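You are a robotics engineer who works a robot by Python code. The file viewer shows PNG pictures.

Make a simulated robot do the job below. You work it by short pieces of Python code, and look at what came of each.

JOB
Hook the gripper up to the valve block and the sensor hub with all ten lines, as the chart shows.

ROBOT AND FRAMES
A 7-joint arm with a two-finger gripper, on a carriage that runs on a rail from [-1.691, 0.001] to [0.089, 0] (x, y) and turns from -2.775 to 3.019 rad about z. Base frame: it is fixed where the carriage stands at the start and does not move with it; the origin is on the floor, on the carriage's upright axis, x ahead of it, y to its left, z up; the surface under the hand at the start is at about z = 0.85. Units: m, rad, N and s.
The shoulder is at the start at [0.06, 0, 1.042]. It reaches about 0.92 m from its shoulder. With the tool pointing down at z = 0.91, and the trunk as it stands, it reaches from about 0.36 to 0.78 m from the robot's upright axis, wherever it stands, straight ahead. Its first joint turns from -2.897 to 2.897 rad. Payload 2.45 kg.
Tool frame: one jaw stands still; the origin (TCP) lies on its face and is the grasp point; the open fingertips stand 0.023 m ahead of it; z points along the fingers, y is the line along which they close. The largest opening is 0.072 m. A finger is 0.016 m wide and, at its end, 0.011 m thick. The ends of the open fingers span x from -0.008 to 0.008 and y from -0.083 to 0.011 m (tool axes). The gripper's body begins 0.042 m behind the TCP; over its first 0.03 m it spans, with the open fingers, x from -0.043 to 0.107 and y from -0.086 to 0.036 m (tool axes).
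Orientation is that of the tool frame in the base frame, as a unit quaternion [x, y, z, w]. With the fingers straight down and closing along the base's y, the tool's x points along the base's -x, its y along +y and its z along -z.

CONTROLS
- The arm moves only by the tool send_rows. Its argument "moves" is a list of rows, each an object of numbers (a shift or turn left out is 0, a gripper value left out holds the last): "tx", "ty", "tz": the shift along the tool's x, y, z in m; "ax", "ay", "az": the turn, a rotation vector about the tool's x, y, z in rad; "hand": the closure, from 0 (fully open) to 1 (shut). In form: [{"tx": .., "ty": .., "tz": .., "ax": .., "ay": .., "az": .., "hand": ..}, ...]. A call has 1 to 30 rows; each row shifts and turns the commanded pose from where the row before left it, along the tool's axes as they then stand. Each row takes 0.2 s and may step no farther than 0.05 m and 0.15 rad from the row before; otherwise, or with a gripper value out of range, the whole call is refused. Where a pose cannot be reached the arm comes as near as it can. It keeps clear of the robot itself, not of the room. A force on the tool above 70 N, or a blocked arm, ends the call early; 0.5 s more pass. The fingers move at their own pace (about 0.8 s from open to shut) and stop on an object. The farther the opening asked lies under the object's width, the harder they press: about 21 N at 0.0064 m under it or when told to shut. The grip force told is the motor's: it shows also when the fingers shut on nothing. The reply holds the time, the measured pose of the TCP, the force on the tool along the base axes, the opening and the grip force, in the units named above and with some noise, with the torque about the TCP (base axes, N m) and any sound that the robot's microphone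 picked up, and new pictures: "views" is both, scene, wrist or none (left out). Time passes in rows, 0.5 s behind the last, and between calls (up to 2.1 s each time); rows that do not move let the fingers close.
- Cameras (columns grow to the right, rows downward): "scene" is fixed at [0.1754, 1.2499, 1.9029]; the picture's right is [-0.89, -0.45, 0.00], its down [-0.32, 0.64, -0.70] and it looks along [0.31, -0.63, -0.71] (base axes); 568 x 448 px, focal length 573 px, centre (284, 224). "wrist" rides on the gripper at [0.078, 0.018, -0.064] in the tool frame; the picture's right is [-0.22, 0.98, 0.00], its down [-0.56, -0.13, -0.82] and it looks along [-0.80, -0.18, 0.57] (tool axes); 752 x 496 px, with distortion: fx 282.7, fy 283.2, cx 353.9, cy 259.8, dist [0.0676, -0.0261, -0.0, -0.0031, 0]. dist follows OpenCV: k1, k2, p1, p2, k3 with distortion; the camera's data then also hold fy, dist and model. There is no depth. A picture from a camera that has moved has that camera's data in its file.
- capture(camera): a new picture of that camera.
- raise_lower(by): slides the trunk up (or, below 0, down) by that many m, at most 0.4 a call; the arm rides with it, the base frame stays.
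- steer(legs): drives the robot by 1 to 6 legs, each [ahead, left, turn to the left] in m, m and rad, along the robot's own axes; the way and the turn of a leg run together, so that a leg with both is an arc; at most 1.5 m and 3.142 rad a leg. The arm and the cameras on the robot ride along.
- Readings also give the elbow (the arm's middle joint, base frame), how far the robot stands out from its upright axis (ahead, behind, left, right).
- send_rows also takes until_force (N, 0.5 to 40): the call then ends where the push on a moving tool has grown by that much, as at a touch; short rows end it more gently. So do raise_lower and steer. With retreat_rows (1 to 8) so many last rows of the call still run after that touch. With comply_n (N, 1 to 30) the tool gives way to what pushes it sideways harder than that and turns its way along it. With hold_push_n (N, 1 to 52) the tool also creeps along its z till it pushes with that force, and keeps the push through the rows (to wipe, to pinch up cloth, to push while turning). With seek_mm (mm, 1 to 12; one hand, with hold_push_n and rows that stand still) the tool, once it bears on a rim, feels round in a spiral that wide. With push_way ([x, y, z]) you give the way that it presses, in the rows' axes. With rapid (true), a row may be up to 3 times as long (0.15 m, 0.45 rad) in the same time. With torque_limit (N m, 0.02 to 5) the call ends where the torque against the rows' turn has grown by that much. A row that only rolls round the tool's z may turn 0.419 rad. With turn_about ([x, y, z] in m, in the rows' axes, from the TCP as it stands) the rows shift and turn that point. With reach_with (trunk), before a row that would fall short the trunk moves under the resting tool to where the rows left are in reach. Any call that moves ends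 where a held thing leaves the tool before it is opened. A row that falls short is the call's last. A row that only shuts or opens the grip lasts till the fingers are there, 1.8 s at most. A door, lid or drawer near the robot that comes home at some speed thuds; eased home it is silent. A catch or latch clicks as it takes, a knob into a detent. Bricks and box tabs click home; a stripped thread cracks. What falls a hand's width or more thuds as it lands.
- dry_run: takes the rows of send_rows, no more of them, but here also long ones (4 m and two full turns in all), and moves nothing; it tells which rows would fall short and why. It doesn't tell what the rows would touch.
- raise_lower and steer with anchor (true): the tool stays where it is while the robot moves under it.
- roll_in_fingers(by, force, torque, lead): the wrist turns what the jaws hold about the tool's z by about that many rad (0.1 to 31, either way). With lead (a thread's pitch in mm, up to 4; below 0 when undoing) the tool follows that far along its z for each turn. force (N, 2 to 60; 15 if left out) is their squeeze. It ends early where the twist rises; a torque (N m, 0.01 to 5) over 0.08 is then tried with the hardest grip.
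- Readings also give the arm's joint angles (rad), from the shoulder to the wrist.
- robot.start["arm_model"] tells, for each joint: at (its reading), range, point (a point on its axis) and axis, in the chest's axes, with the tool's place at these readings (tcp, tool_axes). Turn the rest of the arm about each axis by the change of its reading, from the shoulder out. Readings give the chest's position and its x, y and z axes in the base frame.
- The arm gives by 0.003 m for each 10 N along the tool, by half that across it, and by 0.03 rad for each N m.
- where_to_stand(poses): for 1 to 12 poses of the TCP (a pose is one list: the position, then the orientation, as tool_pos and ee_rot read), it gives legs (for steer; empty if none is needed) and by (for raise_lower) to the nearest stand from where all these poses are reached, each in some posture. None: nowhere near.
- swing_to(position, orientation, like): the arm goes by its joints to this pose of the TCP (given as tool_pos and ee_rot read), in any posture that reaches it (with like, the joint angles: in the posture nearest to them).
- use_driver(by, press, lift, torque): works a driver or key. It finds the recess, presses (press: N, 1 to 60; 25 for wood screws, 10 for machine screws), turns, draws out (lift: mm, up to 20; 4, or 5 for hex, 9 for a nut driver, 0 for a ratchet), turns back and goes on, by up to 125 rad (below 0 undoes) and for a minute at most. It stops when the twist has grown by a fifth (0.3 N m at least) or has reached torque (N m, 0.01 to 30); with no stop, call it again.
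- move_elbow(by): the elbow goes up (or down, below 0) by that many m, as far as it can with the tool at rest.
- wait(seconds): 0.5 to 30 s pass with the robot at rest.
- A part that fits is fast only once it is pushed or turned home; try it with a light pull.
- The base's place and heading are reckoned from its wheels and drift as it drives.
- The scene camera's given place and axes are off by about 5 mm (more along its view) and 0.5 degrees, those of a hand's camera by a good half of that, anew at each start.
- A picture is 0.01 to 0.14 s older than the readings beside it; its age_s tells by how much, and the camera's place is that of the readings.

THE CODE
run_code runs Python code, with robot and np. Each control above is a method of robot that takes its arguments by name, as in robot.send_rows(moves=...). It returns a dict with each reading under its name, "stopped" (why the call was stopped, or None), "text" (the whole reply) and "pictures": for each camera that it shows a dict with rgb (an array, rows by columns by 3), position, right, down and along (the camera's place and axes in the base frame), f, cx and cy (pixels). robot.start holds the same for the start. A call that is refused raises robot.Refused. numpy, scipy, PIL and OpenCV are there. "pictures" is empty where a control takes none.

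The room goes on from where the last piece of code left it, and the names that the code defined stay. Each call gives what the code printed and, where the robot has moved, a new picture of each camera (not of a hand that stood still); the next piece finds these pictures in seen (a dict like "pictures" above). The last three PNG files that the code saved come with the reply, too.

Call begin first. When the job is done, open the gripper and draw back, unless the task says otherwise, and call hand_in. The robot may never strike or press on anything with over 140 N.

Request:
begin()

```text
The code runs in /workdir/runs/start0.
t: 0.0
tool_pos: [0.5222, 0.1659, 1.1714]
ee_rot: [-0.001, 1.0, 0.0, 0.0]
wrist_force: [-0.3, -0.4, -0.2]
moment: [-0.02, -0.02, 0.01]
opening: 0.0717
grip_force: 0.1
joint angles: [-0.34, 0.335, 0.007, 1.536, -0.442, 1.508, -0.091]
elbow: [0.2204, 0.0544, 1.4128]
trunk travel left (down, up): [-0.525, 0.065]
robot x, y, heading: [0.0009, -0.0009, 0.001]
stands out: [0.568, 1.901, 0.229, 0.219]
chest position: [-0.0003, 0.0004, 1.0423]
chest axes: [[1.0, 0.0, 0.0], [0.0, 1.0, 0.0], [0.0, 0.0, 1.0]]
at 0 s; pictures: scene, wrist
```

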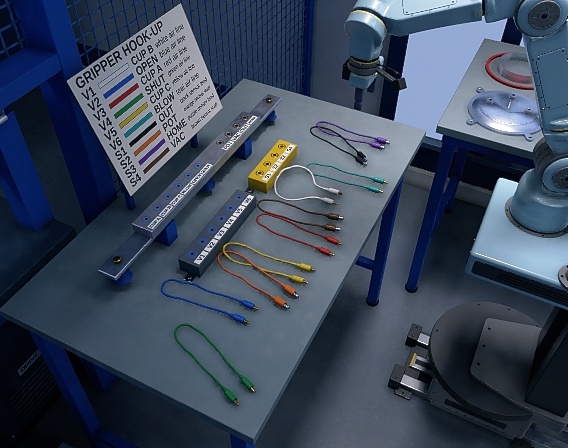

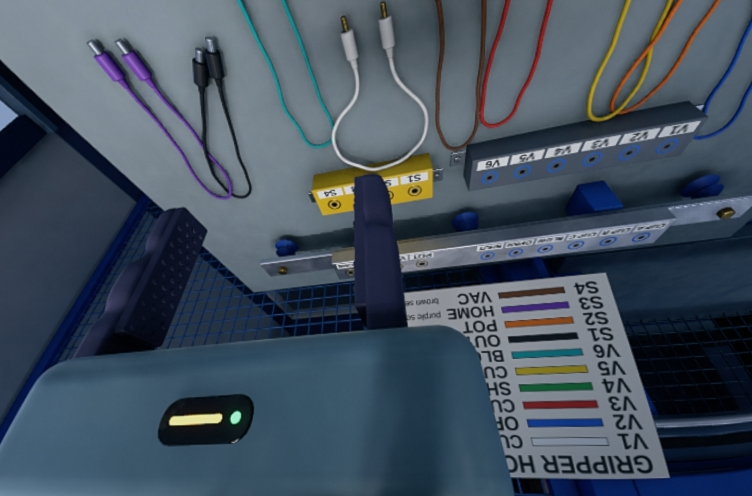

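```python
import cv2, json
from PIL import Image
print(robot.start.keys())
for k,v in robot.start.items():
    if k not in('pictures',): print(k, v)
for c,p in robot.start['pictures'].items():
    print(c,{k:v for k,v in p.items() if k!='rgb'})
def save(rgb,name,box=None,s=1):
    im=rgb
    if box is not None: im=rgb[box[1]:box[3],box[0]:box[2]]
    im=cv2.resize(im,None,fx=s,fy=s,interpolation=cv2.INTER_CUBIC)
    Image.fromarray(im).save(name)
sc=robot.start['pictures']['scene']['rgb']
save(sc,'a.png',(50,0,250,210),5)
save(sc,'b.png',(90,80,410,420),3.5)
print([x for x in dir(robot) if not x.startswith('_')])
```

```text
dict_keys(['stopped', 'text', 't', 'tool_pos', 'ee_rot', 'wrist_force', 'moment', 'opening', 'grip_force', 'joint angles', 'elbow', 'trunk travel left (down, up)', 'robot x, y, heading', 'stands out', 'chest position', 'chest axes', 'pictures', 'arm_model'])
stopped None
text t: 0.0
tool_pos: [0.5222, 0.1659, 1.1714]
ee_rot: [-0.001, 1.0, 0.0, 0.0]
wrist_force: [-0.3, -0.4, -0.2]
moment: [-0.02, -0.02, 0.01]
opening: 0.0717
grip_force: 0.1
joint angles: [-0.34, 0.335, 0.007, 1.536, -0.442, 1.508, -0.091]
elbow: [0.2204, 0.0544, 1.4128]
trunk travel left (down, up): [-0.525, 0.065]
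robot x, y, heading: [0.0009, -0.0009, 0.001]
stands out: [0.568, 1.901, 0.229, 0.219]
chest position: [-0.0003, 0.0004, 1.0423]
chest axes: [[1.0, 0.0, 0.0], [0.0, 1.0, 0.0], [0.0, 0.0, 1.0]]
t 0.0
tool_pos [0.5222, 0.1659, 1.1714]
ee_rot [-0.001, 1.0, 0.0, 0.0]
wrist_force [-0.3, -0.4, -0.2]
moment [-0.02, -0.02, 0.01]
opening 0.0717
grip_force 0.1
joint angles [-0.34, 0.335, 0.007, 1.536, -0.442, 1.508, -0.091]
elbow [0.2204, 0.0544, 1.4128]
trunk travel left (down, up) [-0.525, 0.065]
robot x, y, heading [0.0009, -0.0009, 0.001]
stands out [0.568, 1.901, 0.229, 0.219]
chest position [-0.0003, 0.0004, 1.0423]
chest axes [[1.0, 0.0, 0.0], [0.0, 1.0, 0.0], [0.0, 0.0, 1.0]]
arm_model {'at': [-0.34051, 0.33563, 0.00716, 1.53624, -0.44174, 1.50849, -0.09076], 'range': [[-2.86234, 2.86234], [-1.46608, 2.05949], [-2.56563, 2.56563], [0.03491, 2.56563], [-2.86234, 2.86234], [-2.86234, 2.86234], [-3.00197, 3.00197]], 'point': [[0.06, 0.0, -0.1684], [0.06, 0.0, 0.0], [0.0978, 0.0134, 0.115], [0.22, 0.057, 0.3706], [0.3238, 0.0946, 0.3764], [0.5217, 0.1663, 0.311], [0.5217, 0.1663, 0.241]], 'axis': [[0.0, 0.0, -1.0], [-0.334, 0.9426, 0.0], [0.3105, 0.11, 0.9442], [-0.3403, 0.9403, 0.0023], [0.8978, 0.3256, -0.2966], [0.0791, 0.8623, -0.5001], [0.0003, 0.0, -1.0]], 'slides': [False, False, False, False, False, False, False], 'tcp': [0.5217, 0.1663, 0.1294], 'tool_axes': [[-1.0, 0.0006, -0.0003], [0.0006, 1.0, 0.0], [0.0003, 0.0, -1.0]]}
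scene {'position': array([0.1754, 1.2499, 1.9029]), 'right': array([-0.8935, -0.449 ,  0.    ]), 'down': array([-0.3208,  0.6383, -0.6997]), 'along': array([ 0.3142, -0.6252, -0.7144]), 'f': 573.1, 'cx': 284.0, 'cy': 224.0, 'age_s': 0.022}
wrist {'position': array([0.4436, 0.184 , 1.235 ]), 'right': array([2.191e-01, 9.757e-01, 9.000e-04]), 'down': array([ 0.5593, -0.1263,  0.8193]), 'along': array([ 0.7995, -0.1791, -0.5733]), 'f': 282.7, 'cx': 353.9, 'cy': 259.8, 'fy': 283.2, 'dist': array([ 0.0676, -0.0261, -0.    , -0.0031,  0.    ]), 'model': 'radial', 'age_s': 0.017}
['Refused', 'start']
at 0 s; pictures: a.png, b.png
```

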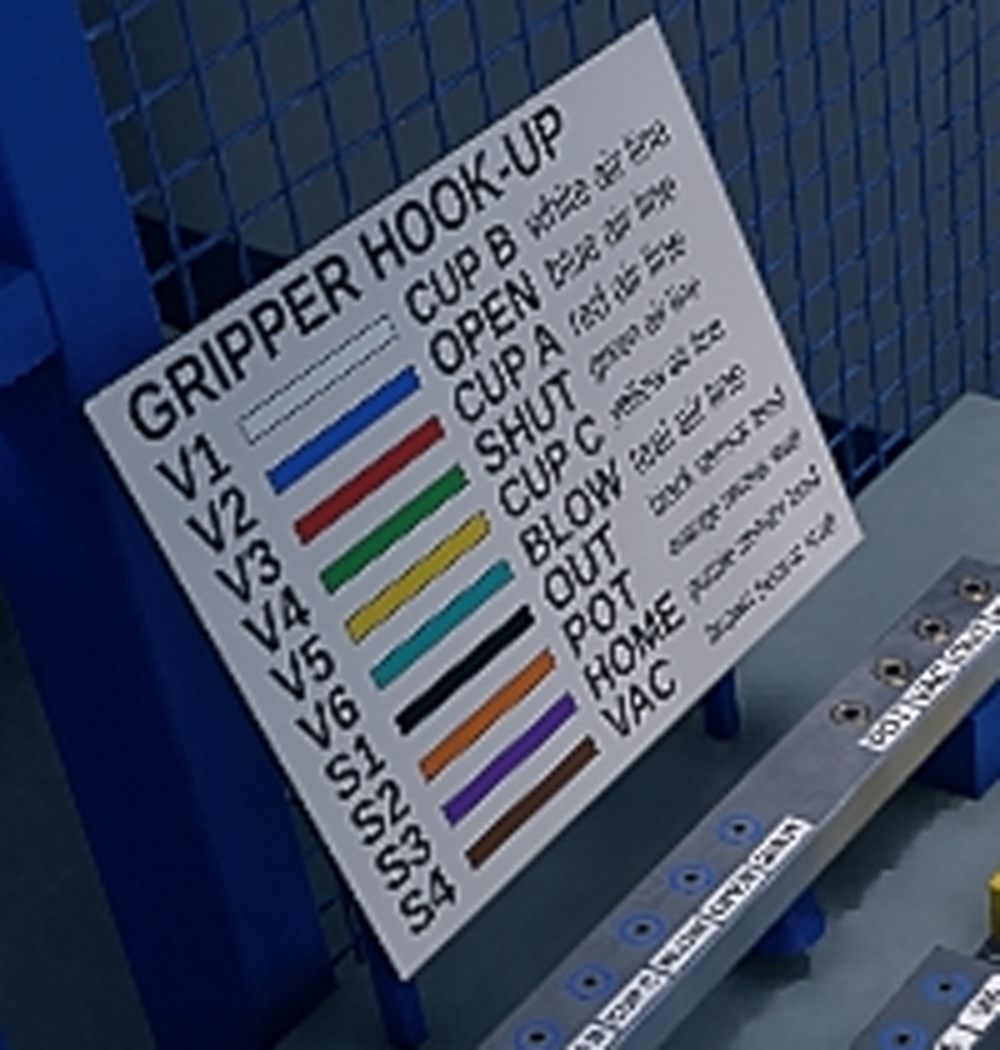

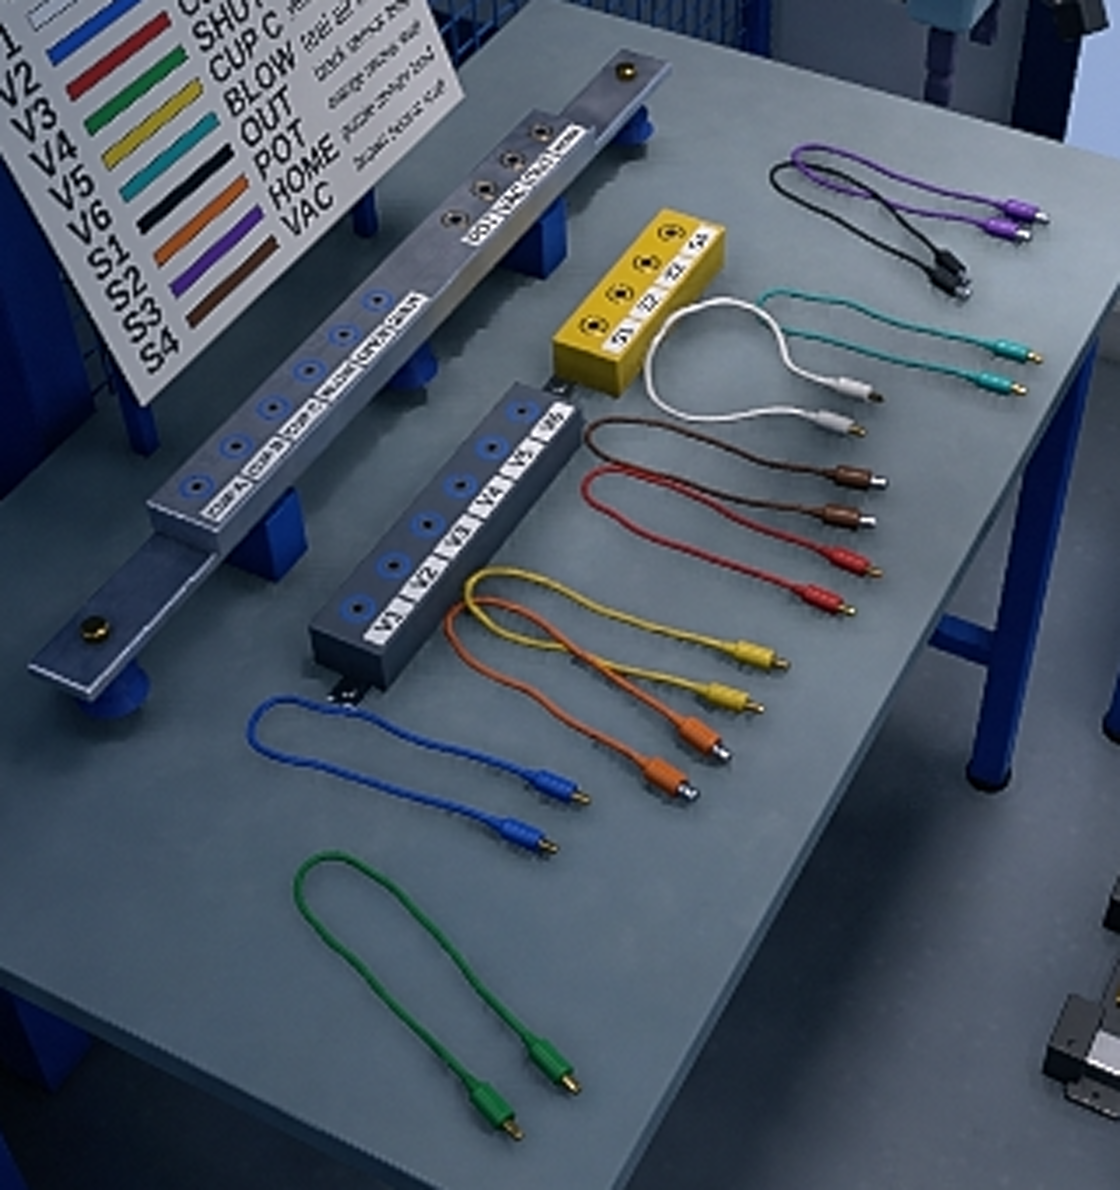

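```python
from scipy.spatial.transform import Rotation as Rot
np.set_printoptions(precision=4,suppress=True,linewidth=150)
def Kof(p):
    return np.array([[p['f'],0,p['cx']],[0,p.get('fy',p['f']),p['cy']],[0,0,1.]]), np.array(p.get('dist',np.zeros(5)),float)
def Rc(p): return np.array([p['right'],p['down'],p['along']],float).T
def ray(p,uv):
    K,d=Kof(p)
    n=cv2.undistortPointsIter(np.array(uv,float).reshape(-1,1,2),K,d,None,None,(3,50,1e-9)).reshape(-1,2)
    v=np.c_[n,np.ones(len(n))]@Rc(p).T
    return v/np.linalg.norm(v,axis=1,keepdims=True)
def back(p,uv,z):
    v=ray(p,uv); o=np.array(p['position'])
    t=(z-o[2])/v[:,2]
    r=o+v*t[:,None]
    return r[0] if np.ndim(uv)==1 else r
def proj(p,X):
    K,d=Kof(p)
    Xc=(np.array(X,float).reshape(-1,3)-p['position'])@Rc(p)
    uv,_=cv2.projectPoints(Xc,np.zeros(3),np.zeros(3),K,d)
    uv=uv.reshape(-1,2)
    return uv[0] if np.ndim(X)==1 else uv
def tri(obs):
    A=np.zeros((3,3));b=np.zeros(3)
    for p,uv in obs:
        v=ray(p,uv)[0];M=np.eye(3)-np.outer(v,v);A+=M;b+=M@p['position']
    X=np.linalg.solve(A,b)
    return X,[np.round(proj(p,X)-uv,1) for p,uv in obs]
S0=robot.start['pictures']['scene'];W0=robot.start['pictures']['wrist']
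def s2(u,v): return (90+(u+.5)/3.5-.5,80+(v+.5)/3.5-.5)
for n,a,b in [('V1',s2(357,608),(675,146)),('V6',s2(521,411),(490,177)),('S1',s2(594,325),(415,191)),('S4',s2(671,232),(334,204)),('CUPA',s2(197,486),(641,237)),('SHUT',s2(376,300),(487,256)),('POT',s2(454,219),(422,264)),('white tip',s2(860,431),(382,3)),('purple tip',s2(1045,216),(90,42))]:
    print(n,tri([(S0,a),(W0,b)]))
for n,a in dict(g1=(492,1105),g2=(549,1060),b1=(520,835),b2=(553,786),o1=(665,777),o2=(700,737),y1=(727,698),y2=(755,655),r1=(822,598),r2=(848,561),br1=(840,517),br2=(852,476),w1=(828,421),w2=(851,388),t1=(992,381),t2=(1012,350),k1=(945,280),k2=(952,262),p1=(1002,229),p2=(1020,209)).items():
    print(n,back(S0,s2(*a),0.856))
for a in [(0,313),(252,439),(425,128),(245,79)]: print(back(S0,a,0.85))
```

```text
V1 (array([0.7671, 0.5503, 0.8908]), [array([1. , 1.2]), array([-0.9,  3. ])])
V6 (array([0.7715, 0.3241, 0.8821]), [array([0.7, 0.9]), array([-0.3,  2. ])])
S1 (array([0.7715, 0.2119, 0.8819]), [array([0.3, 0.5]), array([-0.1,  1. ])])
S4 (array([0.7737, 0.075 , 0.8773]), [array([0.2, 0.4]), array([-0.1,  0.8])])
CUPA (array([0.8911, 0.5454, 0.9461]), [array([0.8, 1.3]), array([-0.7,  2.3])])
SHUT (array([0.8935, 0.3228, 0.9434]), [array([0.3, 0.7]), array([-0.3,  1.1])])
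POT (array([0.8938, 0.2116, 0.9429]), [array([0.1, 0.4]), array([-0.2,  0.7])])
white tip (array([0.5483, 0.1927, 0.8458]), [array([1.5, 0.7]), array([1. , 5.8])])
purple tip (array([ 0.5129, -0.1307,  0.8441]), [array([1.5, 0.1]), array([4.7, 3.9])])
g1 [0.5179 0.8053 0.856 ]
g2 [0.5028 0.7664 0.856 ]
b1 [0.5955 0.6385 0.856 ]
b2 [0.5955 0.596  0.856 ]
o1 [0.5345 0.5573 0.856 ]
o2 [0.5287 0.5181 0.856 ]
y1 [0.527  0.4807 0.856 ]
y2 [0.5263 0.4384 0.856 ]
r1 [0.5066 0.3703 0.856 ]
r2 [0.5043 0.3297 0.856 ]
br1 [0.5268 0.2923 0.856 ]
br2 [0.5357 0.2494 0.856 ]
w1 [0.5756 0.2029 0.856 ]
w2 [0.5747 0.1607 0.856 ]
t1 [0.4799 0.104  0.856 ]
t2 [0.4787 0.0625 0.856 ]
k1 [0.5579 0.0049 0.856 ]
k2 [ 0.5613 -0.0197  0.856 ]
p1 [ 0.5397 -0.08    0.856 ]
p2 [ 0.5356 -0.113   0.856 ]
[1.08   0.8616 0.85  ]
[0.4381 0.8612 0.85  ]
[ 0.4365 -0.2357  0.85  ]
[ 1.0692 -0.2317  0.85  ]
at 0 s; pictures: none, as the robot has not moved
```

```python
AM=robot.start['arm_model']
q_at=np.array(AM['at']);QR=np.array(AM['range']);PT=np.array(AM['point']);AX=np.array(AM['axis']);AX=AX/np.linalg.norm(AX,axis=1,keepdims=True)
R_at=Rot.from_matrix(np.array(AM['tool_axes']).T).as_matrix()
def rv(v):
    return cv2.Rodrigues(np.array(v,float))[0]
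def fk(q,full=False):
    R=np.eye(3);t=np.zeros(3);pts=[];axs=[]
    for i in range(7):
        pts.append(R@PT[i]+t);axs.append(R@AX[i])
        Ri=rv(AX[i]*(q[i]-q_at[i]));ti=PT[i]-Ri@PT[i]
        t=R@ti+t;R=R@Ri
    p=R@np.array(AM['tcp'])+t
    if full: return p,R@R_at,np.array(pts),np.array(axs)
    return p,R@R_at
p,R,pts,axs=fk(np.zeros(7),True);print(p,R,pts,axs,sep='\n')
def Rtool(yaw,pitch,flip=True):
    # z: yaw = heading, pitch below horizontal. flip: tool x up/forward (camera on top)
    z=np.array([np.cos(yaw)*np.cos(pitch),np.sin(yaw)*np.cos(pitch),-np.sin(pitch)])
    y=np.array([np.sin(yaw),-np.cos(yaw),0.])*(1 if flip else -1)
    return np.c_[np.cross(y,z),y,z]
print(Rtool(0,np.pi/2,False),Rtool(0,0))
def pose7(p,R): return list(map(float,p))+list(map(float,Rot.from_matrix(R).as_quat()))
for pit in [0,15,25,35,45]:
    R=Rtool(0.597,np.radians(pit))
    r=robot.where_to_stand(poses=[pose7(np.array([0.891,0.545,0.97])-0.012*R[:,2],R)])
    print(pit,r['text'])
```

```text
[0.0602 0.     0.9116]
[[ 1.      0.0001  0.    ]
 [-0.0001  1.      0.    ]
 [-0.     -0.      1.    ]]
[[ 0.06    0.     -0.1684]
 [ 0.06    0.      0.    ]
 [ 0.06    0.      0.1218]
 [ 0.0983  0.      0.4059]
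 [ 0.06    0.0001  0.5096]
 [ 0.0601  0.      0.73  ]
 [ 0.0601  0.      0.8   ]]
[[ 0.      0.     -1.    ]
 [-0.      1.      0.    ]
 [ 0.     -0.      1.    ]
 [ 0.      1.     -0.    ]
 [ 0.0001 -0.      1.    ]
 [ 0.0001  0.866   0.5001]
 [ 0.      0.      1.    ]]
[[-1. -0.  0.]
 [-0.  1.  0.]
 [-0. -0. -1.]] [[ 0.  0.  1.]
 [ 0. -1.  0.]
 [ 1.  0. -0.]]
0 legs: None
by: None
15 legs: None
by: None
25 legs: None
by: None
35 legs: None
by: None
45 legs: None
by: None
at 0 s; pictures: scene, wrist
```

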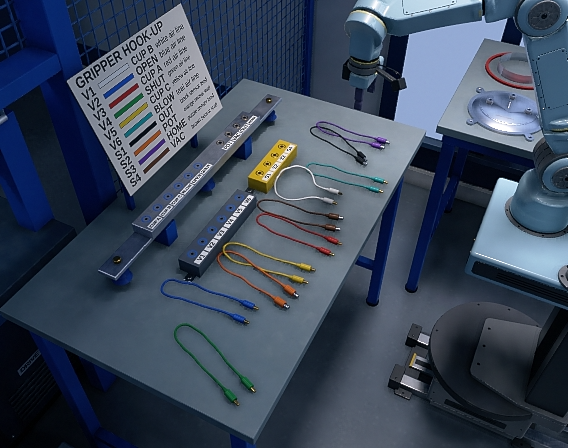

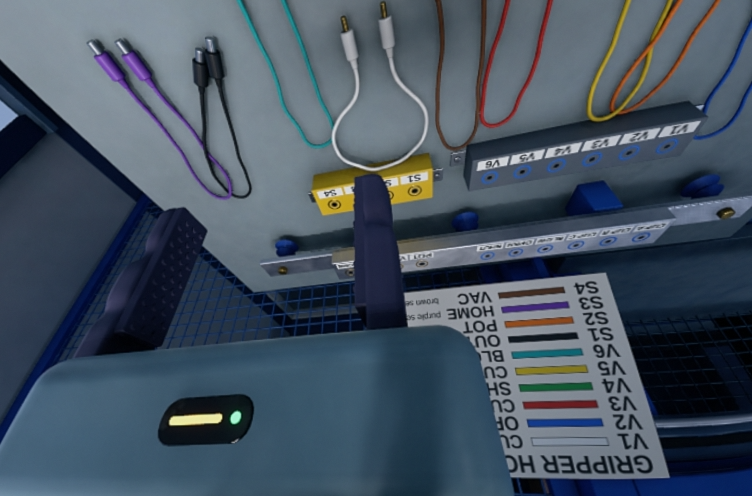

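```python
save(S0['rgb'],'a.png',(330,0,568,448),2.5)
for z in [0.7,0.76,0.8]:
    print(z,back(S0,(466,262),z),back(S0,(497,179),z),back(S0,(522,212),z))
print(proj(S0,np.array([[0.06,0,z] for z in [1.042,0.874,0.8,0.76,0.7]])))
for d in [0.012,0.02,0.03,0.04,0.06,0.08]:
  for pit in [0,15]:
    R=Rtool(0.597,np.radians(pit))
    r=robot.where_to_stand(poses=[pose7(np.array([0.891,0.545,0.97])-d*R[:,2],R)])
    print(d,pit,r['text'].replace('\n',' '))
```

```text
0.7 [0.1899 0.1029 0.7   ] [ 0.1887 -0.2863  0.7   ] [ 0.0892 -0.1684  0.7   ]
0.76 [0.1892 0.1601 0.76  ] [ 0.1881 -0.2097  0.76  ] [ 0.0935 -0.0976  0.76  ]
0.8 [0.1887 0.1982 0.8   ] [ 0.1876 -0.1586  0.8   ] [ 0.0964 -0.0505  0.8   ]
[[563.898  157.2527]
 [541.2034 208.1765]
 [532.3343 228.0777]
 [527.7902 238.2741]
 [521.2775 252.8878]]
0.012 0 legs: None by: None
0.012 15 legs: None by: None
0.02 0 legs: None by: None
0.02 15 legs: None by: None
0.03 0 legs: None by: None
0.03 15 legs: None by: None
0.04 0 legs: [[0.0864, 0.0, 0.0], [0.0, 0.0, 0.262]] by: -0.1
0.04 15 legs: None by: None
0.06 0 legs: [[0.0864, 0.0, 0.0]] by: 0.0
0.06 15 legs: [[0.0864, 0.0, 0.0]] by: 0.0
0.08 0 legs: [[0.0864, 0.0, 0.0]] by: 0.0
0.08 15 legs: [[0.0864, 0.0, 0.0]] by: 0.0
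at 0 s; pictures: scene, wrist, a.png
```

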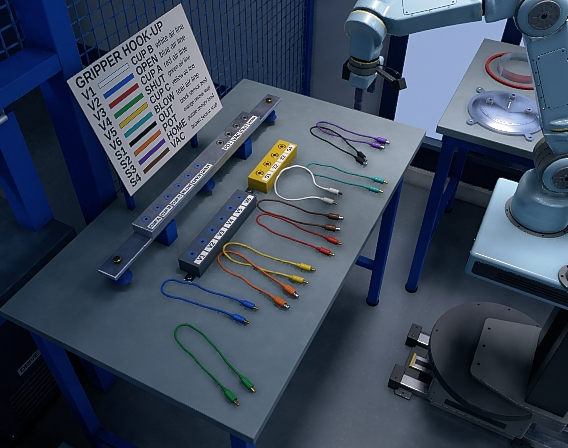

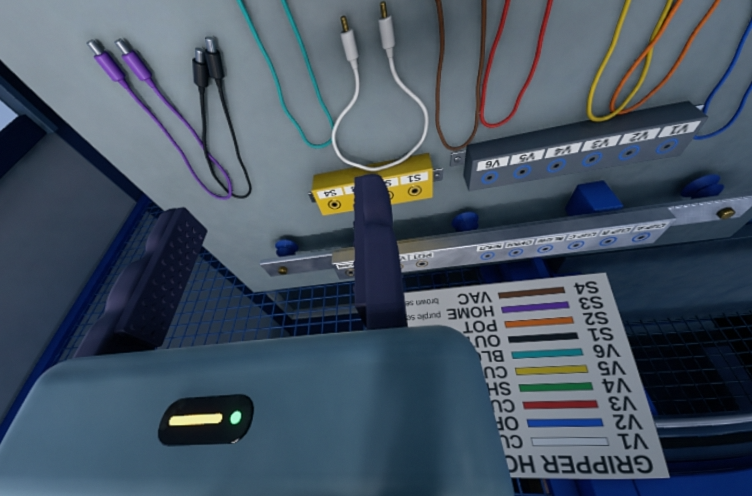

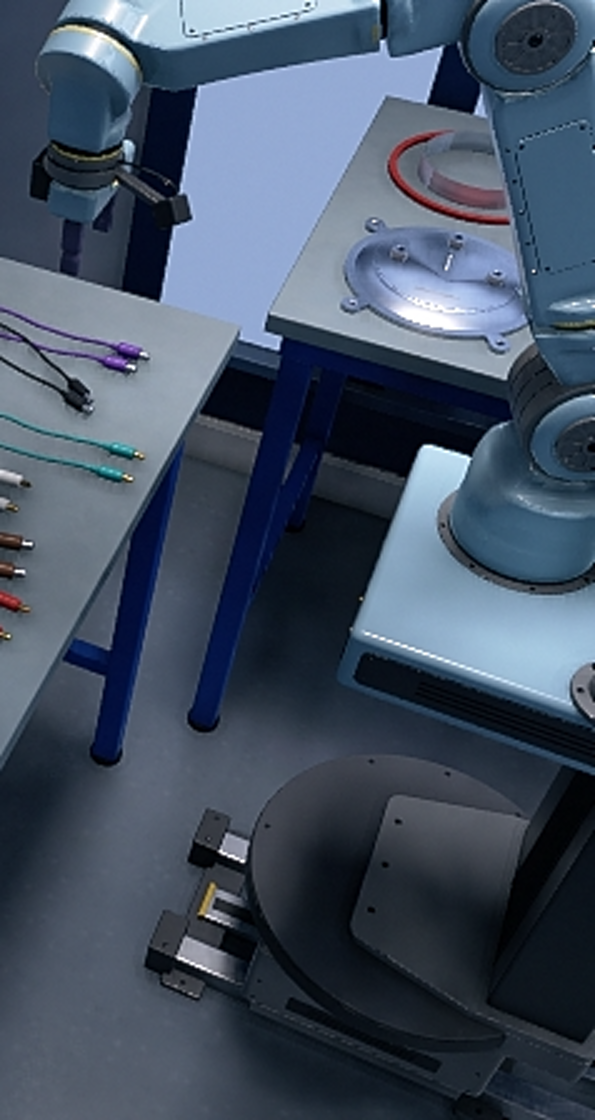

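```python
def s3(u,v): return (330+(u+.5)/2.5-.5,(v+.5)/2.5-.5)
print('side leg foot',back(S0,s3(204,722),0.0),'main leg foot',back(S0,s3(106,756),0.0))
for z in [0.7,0.75,0.8,0.85]:
    print(z,back(S0,s3(268,315),z),back(S0,s3(505,378),z),back(S0,s3(388,97),z), back(S0,s3(285,345),z-0.03))
print('disc',[back(S0,s3(*a),0.15) for a in [(250,880),(390,755),(500,1045),(330,1000)]])
for h in [0.3,0.45,0.6]:
    pass
print(robot.where_to_stand(poses=[pose7([0.62,0.66,0.95],Rtool(0.89,0.2))])['text'])
print(robot.where_to_stand(poses=[pose7([0.5,0.8,0.95],Rtool(1.09,0.2))])['text'])
```

```text
side leg foot [ 0.3664 -0.317   0.    ] main leg foot [ 0.4882 -0.1771  0.    ]
0.7 [ 0.4402 -0.4794  0.7   ] [ 0.1156 -0.4832  0.7   ] [ 0.4338 -1.1888  0.7   ] [ 0.4052 -0.4636  0.67  ]
0.75 [ 0.4292 -0.4075  0.75  ] [ 0.1181 -0.4111  0.75  ] [ 0.4231 -1.0875  0.75  ] [ 0.3959 -0.3941  0.72  ]
0.8 [ 0.4182 -0.3356  0.8   ] [ 0.1206 -0.3391  0.8   ] [ 0.4123 -0.9861  0.8   ] [ 0.3866 -0.3246  0.77  ]
0.85 [ 0.4072 -0.2637  0.85  ] [ 0.1231 -0.2671  0.85  ] [ 0.4016 -0.8847  0.85  ] [ 0.3773 -0.2551  0.82  ]
disc [array([0.2067, 0.0472, 0.15  ]), array([ 0.0806, -0.2591,  0.15  ]), array([-0.1514,  0.1402,  0.15  ]), array([0.0599, 0.1767, 0.15  ])]
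legs: [[0.0864, 0.0, 0.0]]
by: 0.0
legs: [[0.0864, 0.0, 0.0], [0.0, 0.0, 0.262]]
by: 0.0
at 0 s; pictures: scene, wrist
```

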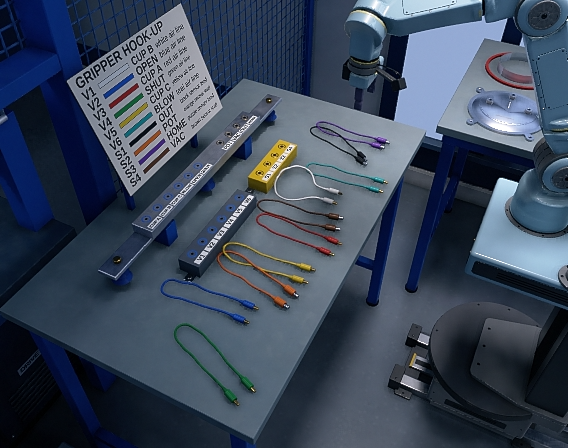

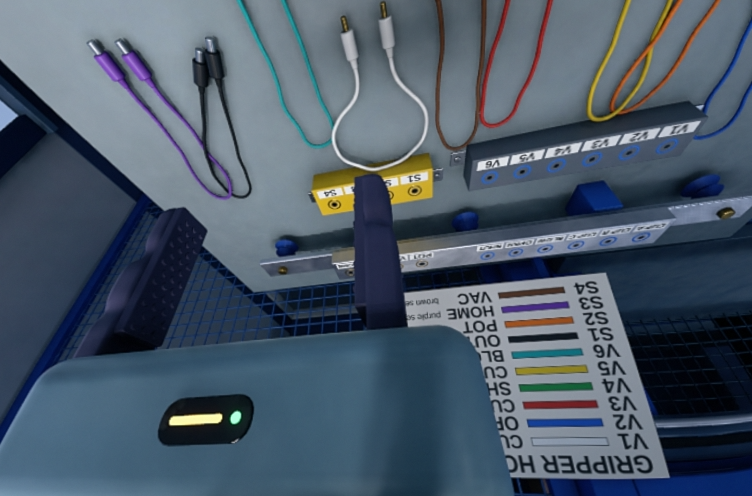

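```python
r=robot.steer(legs=[[0.088,0,0]]);print(r['text'])
for pt in [(0.2,0.93),(0.45,0.83),(0.0,0.93),(0.6,0.77)]:
    yaw=np.arctan2(pt[1],pt[0]-0.089)
    print(pt,np.hypot(pt[1],pt[0]-0.089),robot.where_to_stand(poses=[pose7([pt[0],pt[1],1.05],Rtool(yaw,0.0))])['text'])
```

```text
t: 1.4
tool_pos: [0.6077, 0.1657, 1.1712]
ee_rot: [-0.001, 1.0, 0.0, 0.0]
wrist_force: [-0.1, 0.1, -0.6]
moment: [-0.04, -0.03, 0.01]
opening: 0.0717
grip_force: 0.1
joint angles: [-0.34, 0.335, 0.007, 1.536, -0.442, 1.508, -0.091]
elbow: [0.3045, 0.0566, 1.4125]
trunk travel left (down, up): [-0.525, 0.065]
robot x, y, heading: [0.0858, -0.0013, -0.004]
stands out: [0.568, 1.987, 0.229, 0.219]
chest position: [0.0851, -0.0002, 1.0417]
chest axes: [[1.0, 0.0, 0.0002], [0.0, 1.0, 0.0], [-0.0002, 0.0, 1.0]]
(0.2, 0.93) 0.9366007687376731 legs: [[0.0, 0.0, 1.571]]
by: 0.0
(0.45, 0.83) 0.9051082808150636 legs: [[0.0, 0.0, 0.262]]
by: 0.0
(0.0, 0.93) 0.9342488961727491 legs: [[0.0, 0.0, 1.571]]
by: 0.0
(0.6, 0.77) 0.9241325662479383 legs: [[0.0, 0.0, 0.524]]
by: 0.0
at 1 s; pictures: scene, wrist
```

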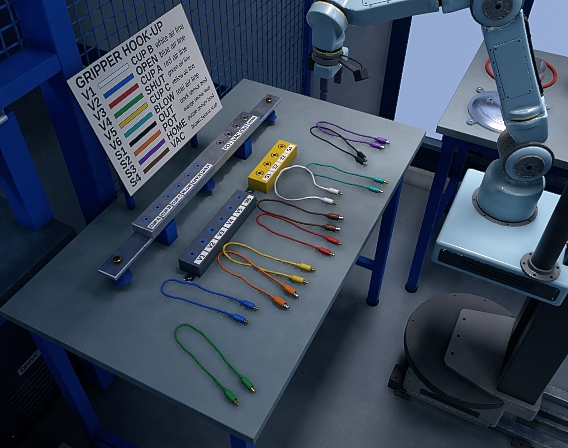

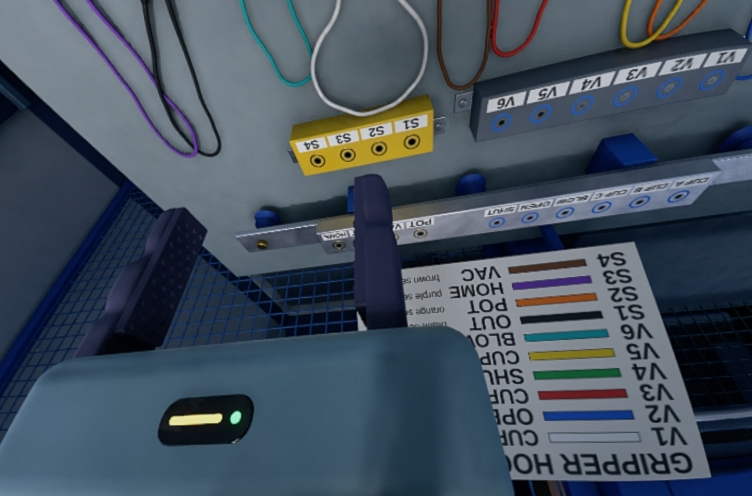

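```python
r=robot.steer(legs=[[0.01,0,0]]);print(r['text'])
r=robot.steer(legs=[[0,0,0.3]]);print(r['text'])
```

```text
t: 1.9
tool_pos: [0.6082, 0.1657, 1.1712]
ee_rot: [-0.001, 1.0, 0.0, 0.0]
wrist_force: [-0.1, -0.4, -0.1]
moment: [-0.01, 0.02, 0.03]
opening: 0.0717
grip_force: 0.1
joint angles: [-0.34, 0.335, 0.007, 1.536, -0.442, 1.508, -0.091]
elbow: [0.3045, 0.0566, 1.4125]
trunk travel left (down, up): [-0.525, 0.065]
robot x, y, heading: [0.0861, -0.0013, -0.004]
stands out: [0.568, 1.987, 0.229, 0.218]
chest position: [0.0856, -0.0002, 1.0417]
chest axes: [[1.0, 0.0, 0.0], [0.0, 1.0, 0.0], [0.0, 0.0, 1.0]]
t: 3.4
tool_pos: [0.5338, 0.3152, 1.1719]
ee_rot: [-0.15, 0.989, -0.001, 0.0]
wrist_force: [-0.2, -0.4, 0.5]
moment: [0.03, -0.01, 0.0]
opening: 0.0717
grip_force: 0.1
joint angles: [-0.34, 0.335, 0.007, 1.536, -0.442, 1.508, -0.091]
elbow: [0.2798, 0.1195, 1.4151]
trunk travel left (down, up): [-0.525, 0.065]
robot x, y, heading: [0.0866, 0.0018, 0.302]
stands out: [0.569, 1.933, 0.711, 0.218]
chest position: [0.0862, -0.0002, 1.0417]
chest axes: [[0.9543, 0.2989, 0.0], [-0.2989, 0.9543, 0.0001], [0.0, -0.0001, 1.0]]
at 3 s; pictures: scene, wrist
```

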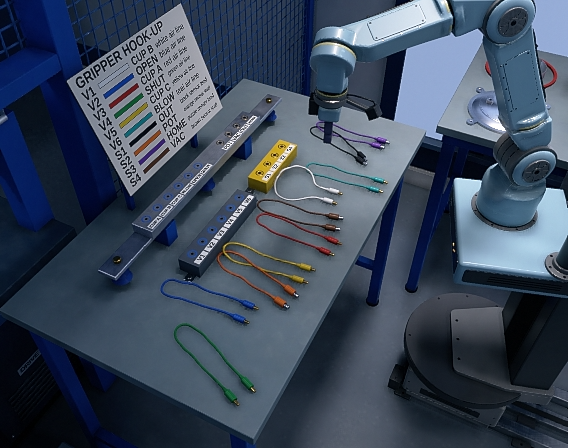

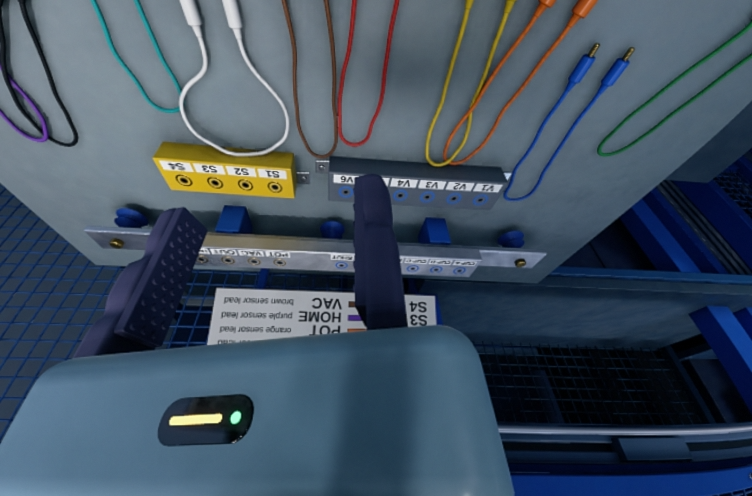

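```python
V=[W0,seen['wrist']]
r=robot.steer(legs=[[0,0,0.28]],until_force=10);print(r['text'])
```

```text
t: 6.2
tool_pos: [0.4289, 0.4274, 1.1712]
ee_rot: [-0.287, 0.958, 0.0, 0.0]
wrist_force: [0.0, 0.6, -0.6]
moment: [0.0, 0.0, 0.0]
opening: 0.0717
grip_force: 0.0
joint angles: [-0.34, 0.335, 0.007, 1.536, -0.442, 1.508, -0.091]
elbow: [0.2391, 0.1688, 1.4128]
trunk travel left (down, up): [-0.525, 0.065]
robot x, y, heading: [0.0818, -0.0021, 0.585]
stands out: [0.568, 1.723, 1.2, 0.223]
chest position: [0.0861, -0.0002, 1.0417]
chest axes: [[0.8335, 0.5525, 0.0], [-0.5525, 0.8335, 0.0], [0.0, 0.0, 1.0]]
at 6 s; pictures: scene, wrist
```

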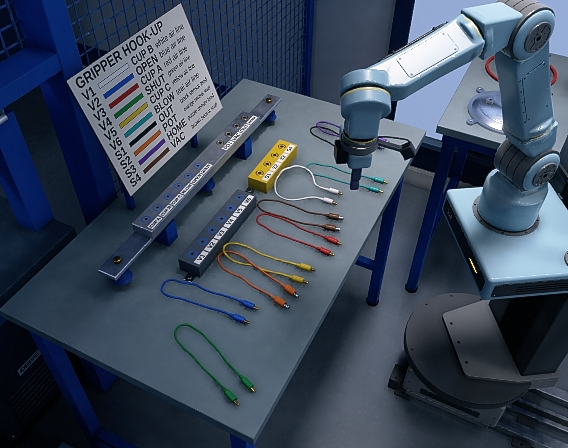

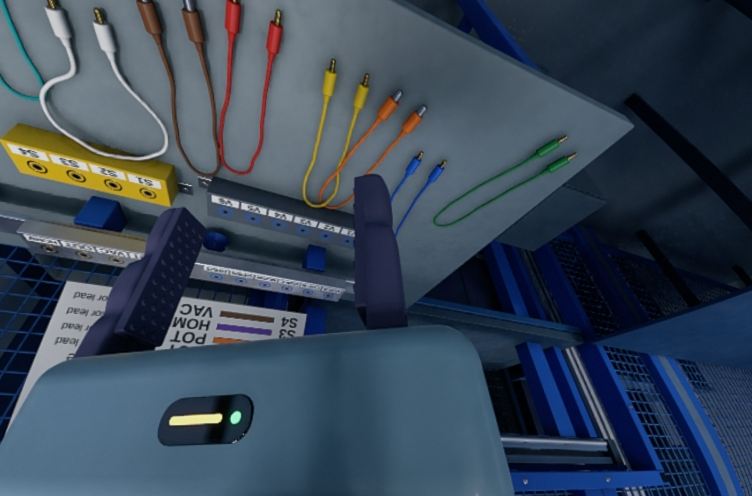

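```python
from scipy.optimize import least_squares
ST={'r':r}
def upd(r):
    ST['r']=r; return r
def P(): return np.array(ST['r']['tool_pos'])
def RR(): return Rot.from_quat(ST['r']['ee_rot']).as_matrix()
def Q(): return np.array(ST['r']['joint angles'])
def chest():
    return np.array(ST['r']['chest position']),Rot.from_matrix(np.array(ST['r']['chest axes']).T).as_matrix()
def rotvec(R): return Rot.from_matrix(R).as_rotvec()
def fkb(q,full=False,cz=None):
    c,C=chest()
    if cz is not None: c=np.r_[c[:2],cz]
    o=fk(q,True)
    if full: return C@o[0]+c,C@o[1],o[2]@C.T+c,o[3]@C.T
    return C@o[0]+c,C@o[1]
def ik(p,R,q0,cz=None,w=0.002,qref=None):
    qref=q0 if qref is None else qref
    def f(q):
        pp,Rq=fkb(q,cz=cz)
        return np.r_[pp-p,0.2*rotvec(R.T@Rq),w*(q-qref)]
    s=least_squares(f,np.clip(q0,QR[:,0]+1e-3,QR[:,1]-1e-3),bounds=(QR[:,0],QR[:,1]),max_nfev=100)
    e=f(s.x)
    return s.x,np.linalg.norm(e[:3]),np.linalg.norm(e[3:6])/0.2
print(fkb(Q()),P(),RR())
rad=np.radians
SH=chest()[0]+chest()[1]@[0.06,0,0];print('shoulder',SH)
def ryaw(p): return np.arctan2(p[1]-SH[1],p[0]-SH[0])
tests={'pick y.55':([0.53,0.55,0.872],Rtool(0,rad(110))),'pick y.2':([0.57,0.2,0.872],Rtool(0,rad(110))),'pick y-.1':([0.54,-0.1,0.872],Rtool(0,rad(110))),
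 'near S4':([0.76,0.075,0.91],Rtool(0.07,rad(20))),'near V1':([0.76,0.545,0.91],Rtool(0.68,rad(20))),'far HOME':([0.88,0.075,0.97],Rtool(0.05,rad(20))),'far SHUT':([0.88,0.32,0.97],Rtool(0.37,rad(20))),'far C':([0.88,0.45,0.97],Rtool(0.5,rad(15)))}
for n,(p,R) in tests.items():
    for nm,q0 in [('A',[0,0.6,0,1.3,-0.4,1.3,2.6]),('B',[0,0.6,0,1.3,-2.5,-1.3,0.4]),('C',[0,0.6,0,1.3,1.5,0.5,1.5]),('D',[0,0.6,0,1.3,-1.5,0.5,-1.5])]:
        q,e1,e2=ik(np.array(p),R,np.array(q0,float))
        print(n,nm,q.round(2),round(e1,4),round(e2,3),fkb(q,True)[2][3].round(2))
```

```text
(array([0.4294, 0.4265, 1.1715]), array([[-0.8339, -0.5519,  0.0014],
       [-0.5519,  0.8339,  0.0009],
       [-0.0016, -0.    , -1.    ]])) [0.4289 0.4274 1.1712] [[-0.8353 -0.5498  0.    ]
 [-0.5498  0.8353  0.    ]
 [-0.      0.     -1.    ]]
shoulder [0.1361 0.033  1.0417]
pick y.55 A [-0.55  1.28 -0.81  0.92  0.41  1.85  3.  ] 0.0001 0.0 [0.33 0.38 1.13]
pick y.55 B [-0.27  1.16 -0.03  0.92 -2.39 -1.56  1.19] 0.0 0.0 [0.39 0.33 1.17]
pick y.55 C [-0.55  1.28 -0.81  0.92  0.41  1.85  3.  ] 0.0001 0.0 [0.33 0.38 1.13]
pick y.55 D [-0.01  1.25  0.68  0.92 -0.84  1.58 -2.54] 0.0001 0.0 [0.45 0.27 1.14]
pick y.2 A [ 0.16  0.81 -0.14  1.78 -0.03  1.07  2.96] 0.0 0.0 [0.43 0.16 1.3 ]
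pick y.2 B [ 0.14  0.81 -0.17  1.78 -2.57 -1.08  0.38] 0.0 0.0 [0.43 0.16 1.29]
pick y.2 C [-0.21  0.94 -0.72  1.78  0.36  1.3   2.49] 0.0 0.0 [0.39 0.26 1.26]
pick y.2 D [ 0.72  0.93  0.69  1.78 -0.8   1.15 -2.68] 0.0 0.0 [0.48 0.01 1.26]
pick y-.1 A [ 0.69  0.76 -0.23  1.93 -0.17  0.94  2.52] 0.0 0.0 [ 0.44 -0.01  1.31]
pick y-.1 B [ 0.66  0.76 -0.28  1.93 -2.77 -0.95 -0.16] 0.0 0.0 [ 0.44 -0.    1.31]
pick y-.1 C [ 0.28  0.95 -0.85  1.93  0.34  1.14  1.93] 0.0 0.0 [0.47 0.11 1.26]
pick y-.1 D [ 1.49  0.99  0.93  1.93 -1.26  1.35 -3.  ] 0.0001 0.001 [ 0.38 -0.23  1.24]
near S4 A [ 0.9   0.94  0.5   2.01  0.4  -1.14  3.  ] 0.0001 0.001 [ 0.47 -0.06  1.25]
near S4 B [ 1.25  1.19  1.12  1.94 -2.86  1.03 -1.57] 0.0145 0.214 [ 0.46 -0.17  1.18]
near S4 C [-0.1   1.11 -0.86  2.01  2.65  1.2   0.5 ] 0.0 0.0 [0.45 0.25 1.2 ]
near S4 D [ 1.25  1.19  1.12  1.94 -2.86  1.04 -1.58] 0.0145 0.214 [ 0.46 -0.18  1.18]
near V1 A [-0.    1.14  0.2   1.24  0.25 -0.53  3.  ] 0.0 0.0 [0.45 0.25 1.18]
near V1 B [ 0.33  1.35  0.96  1.22 -2.86  0.66 -1.47] 0.0023 0.034 [0.52 0.16 1.11]
near V1 C [-0.47  1.27 -0.76  1.24  2.68  0.61  0.82] 0.0 0.0 [0.35 0.36 1.13]
near V1 D [ 0.34  1.36  1.    1.22 -2.86  0.67 -1.51] 0.0022 0.033 [0.52 0.16 1.1 ]
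far HOME A [ 0.69  0.92  0.26  1.56  0.31 -0.65  3.  ] 0.0 0.0 [0.48 0.01 1.26]
far HOME B [ 1.1   1.19  1.04  1.55 -2.86  0.82 -1.49] 0.0025 0.038 [ 0.49 -0.13  1.17]
far HOME C [ 0.03  1.1  -0.86  1.57  2.58  0.77  0.81] 0.0 0.0 [0.47 0.21 1.2 ]
far HOME D [ 0.1   1.04 -0.72  1.56 -0.13 -0.73 -2.11] 0.0 0.001 [0.47 0.18 1.22]
far SHUT A [ 0.32  1.02  0.18  1.31  0.24 -0.47  3.  ] 0.0 0.0 [0.49 0.14 1.22]
far SHUT B [ 0.59  1.13  0.72  1.31 -2.86  0.58 -1.14] 0.0003 0.004 [0.52 0.06 1.19]
far SHUT C [-0.18  1.15 -0.78  1.31  2.55  0.6   0.9 ] 0.0 0.0 [0.43 0.28 1.18]
far SHUT D [-0.12  1.11 -0.66  1.31 -0.25 -0.57 -2.09] 0.0 0.001 [0.44 0.26 1.19]
far C A [ 0.13  1.17  0.14  1.    0.22 -0.39  3.  ] 0.0 0.0 [0.48 0.21 1.17]
far C B [ 0.36  1.27  0.73  1.   -2.86  0.48 -1.17] 0.0004 0.006 [0.52 0.15 1.14]
far C C [-0.24  1.28 -0.79  1.    2.65  0.47  0.96] 0.0 0.001 [0.43 0.31 1.13]
far C D [ 0.39  1.29  0.81  1.   -2.86  0.51 -1.26] 0.0001 0.002 [0.52 0.14 1.13]
at 6 s; pictures: none, as the robot has not moved
```

```python
def brief(r):
    print('t',r['t'],'p',r['tool_pos'],'F',r['wrist_force'],'M',r['moment'],'op',r['opening'],'gf',r['grip_force'],'q',r['joint angles'],'cz',r['chest position'][2],'STOP:' if r['stopped'] else '',r['stopped'] or '')
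def extra(r):
    keys=('t:','tool_pos','ee_rot','wrist_force','moment','opening','grip_force','joint angles','elbow','trunk travel','robot x','stands out','chest')
    for l in r['text'].split('\n'):
        if not l.startswith(keys): print('   >>',l)
def rows_between(p0,R0,p1,R1,v=0.03,w=0.1,hand=None):
    d=np.array(p1)-p0;a=rotvec(R0.T@R1)
    n=max(1,int(np.ceil(max(np.linalg.norm(d)/v,np.linalg.norm(a)/w))))
    rows=[];R=R0.copy()
    for i in range(n):
        t=R.T@d/n
        row=dict(tx=float(t[0]),ty=float(t[1]),tz=float(t[2]),ax=float(a[0]/n),ay=float(a[1]/n),az=float(a[2]/n))
        if hand is not None: row['hand']=float(hand)
        rows.append(row);R=R@rv(a/n)
    return rows
def swing(p,R,like):
    r=upd(robot.swing_to(position=list(map(float,p)),orientation=list(map(float,Rot.from_matrix(R).as_quat())),like=list(map(float,like))));brief(r);extra(r);return r
def cap(c='wrist'):
    r=robot.capture(camera=c)
    return r['pictures'][c]
p=np.array([0.62,0.25,1.13]);R=Rtool(0.2,rad(45))
q,e1,e2=ik(p,R,np.array([-0.2,0.7,-0.75,1.7,1.7,0.8,1.3]));print(q,e1,e2)
for s in np.linspace(0,1,6): print(fkb(Q()*(1-s)+q*s)[0])
swing(p,R,q)
r=robot.capture(camera='wrist');print(r.keys(),r['text'])
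```

```text
[-0.9309  0.7092 -1.5169  2.0133  1.2608  0.6941  2.0012] 3.4196235964860596e-05 0.00026487621971195554
[0.4294 0.4265 1.1715]
[0.4562 0.4177 1.1122]
[0.4932 0.3995 1.0722]
[0.5404 0.3666 1.0573]
[0.5884 0.3161 1.0752]
[0.62 0.25 1.13]
t 10.2 p [0.6203, 0.2493, 1.1291] F [0.7, -0.4, -0.1] M [0.02, 0.02, -0.01] op 0.0717 gf 0.1 q [-0.93, 0.695, -1.504, 2.012, 1.248, 0.679, 2.016] cz 1.0412  
dict_keys(['stopped', 'text', 'taken', 'pictures']) taken
at 10 s; pictures: scene, wrist
```

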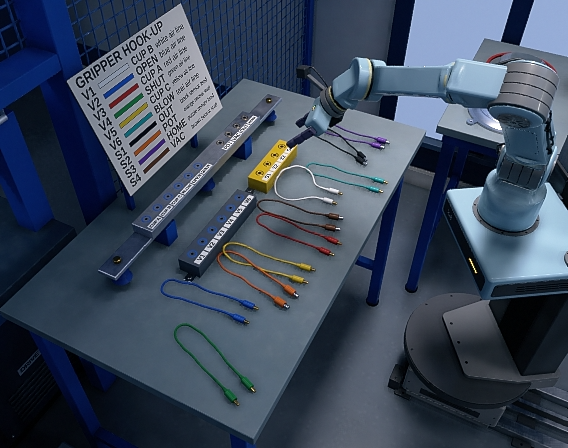

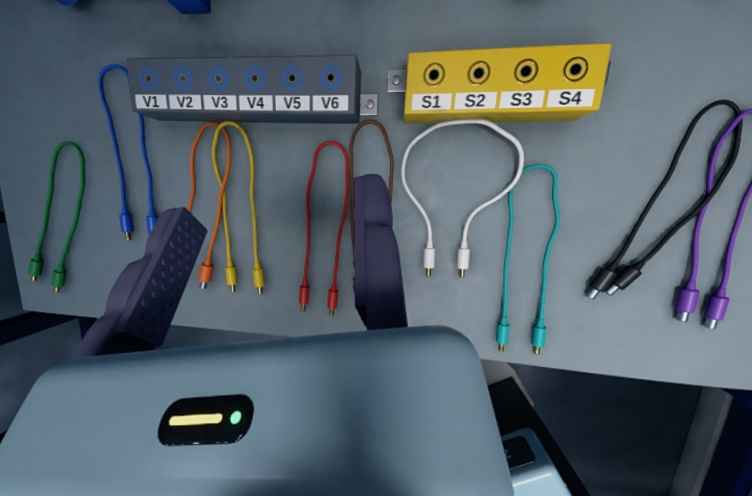

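```python
def send(rows,show=False,**kw):
    r=None
    for i in range(0,len(rows),30):
        r=upd(robot.send_rows(moves=rows[i:i+30],**kw))
        extra(r)
        if r['stopped']: break
    if show or r['stopped']: brief(r)
    return r
def move(p,R=None,v=0.03,w=0.1,hand=None,show=True,**kw):
    R=RR() if R is None else R
    r=send(rows_between(P(),RR(),p,R,v,w,hand),**kw)
    if show:
        brief(r);print('   err mm',((P()-p)*1000).round(1),'rot',rotvec(R.T@RR()).round(3))
    return r
SV=[]
def snap():
    p=cap();p['tp']=P();p['tR']=RR();p['q']=Q();SV.append(p);return p
snap()
move([0.76,0.15,1.06],Rtool(0.2,rad(15)));save(snap()['rgb'],'a.png',s=1.5)
move([0.76,0.30,1.06],Rtool(0.35,rad(15)));save(snap()['rgb'],'b.png',s=1.5)
move([0.76,0.44,1.06],Rtool(0.55,rad(15)));save(snap()['rgb'],'c.png',s=1.5)
```

```text
>> joints allow a turn about the tool's z of: [3.142, -4.887]
t 12.1 p [0.7599, 0.1499, 1.0605] F [-0.1, 0.8, 0.2] M [0.02, 0.0, -0.01] op 0.0717 gf 0.2 q [-0.429, 1.124, -1.354, 2.002, 2.391, 1.201, 0.96] cz 1.0422  
   err mm [-0.1 -0.1  0.5] rot [-0.002  0.008 -0.004]
   >> joints allow a turn about the tool's z of: [2.793, -5.061]
t 13.7 p [0.7605, 0.2994, 1.0608] F [-0.3, -0.3, 0.1] M [0.01, -0.02, 0.0] op 0.0717 gf 0.1 q [-0.604, 1.129, -1.307, 1.836, 2.463, 0.965, 1.082] cz 1.0406  
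   err mm [ 0.5 -0.6  0.8] rot [-0.007  0.001  0.002]
   >> joints allow a turn about the tool's z of: [2.793, -5.236]
t 15.2 p [0.7578, 0.4418, 1.0598] F [-0.3, 0.3, 0.4] M [-0.01, 0.02, -0.01] op 0.0717 gf 0.0 q [-0.651, 1.162, -1.236, 1.573, 2.44, 0.84, 1.183] cz 1.0404  
   err mm [-2.2  1.8 -0.2] rot [ 0.    -0.002 -0.001]
at 15 s; pictures: scene, wrist, a.png, b.png, c.png
```

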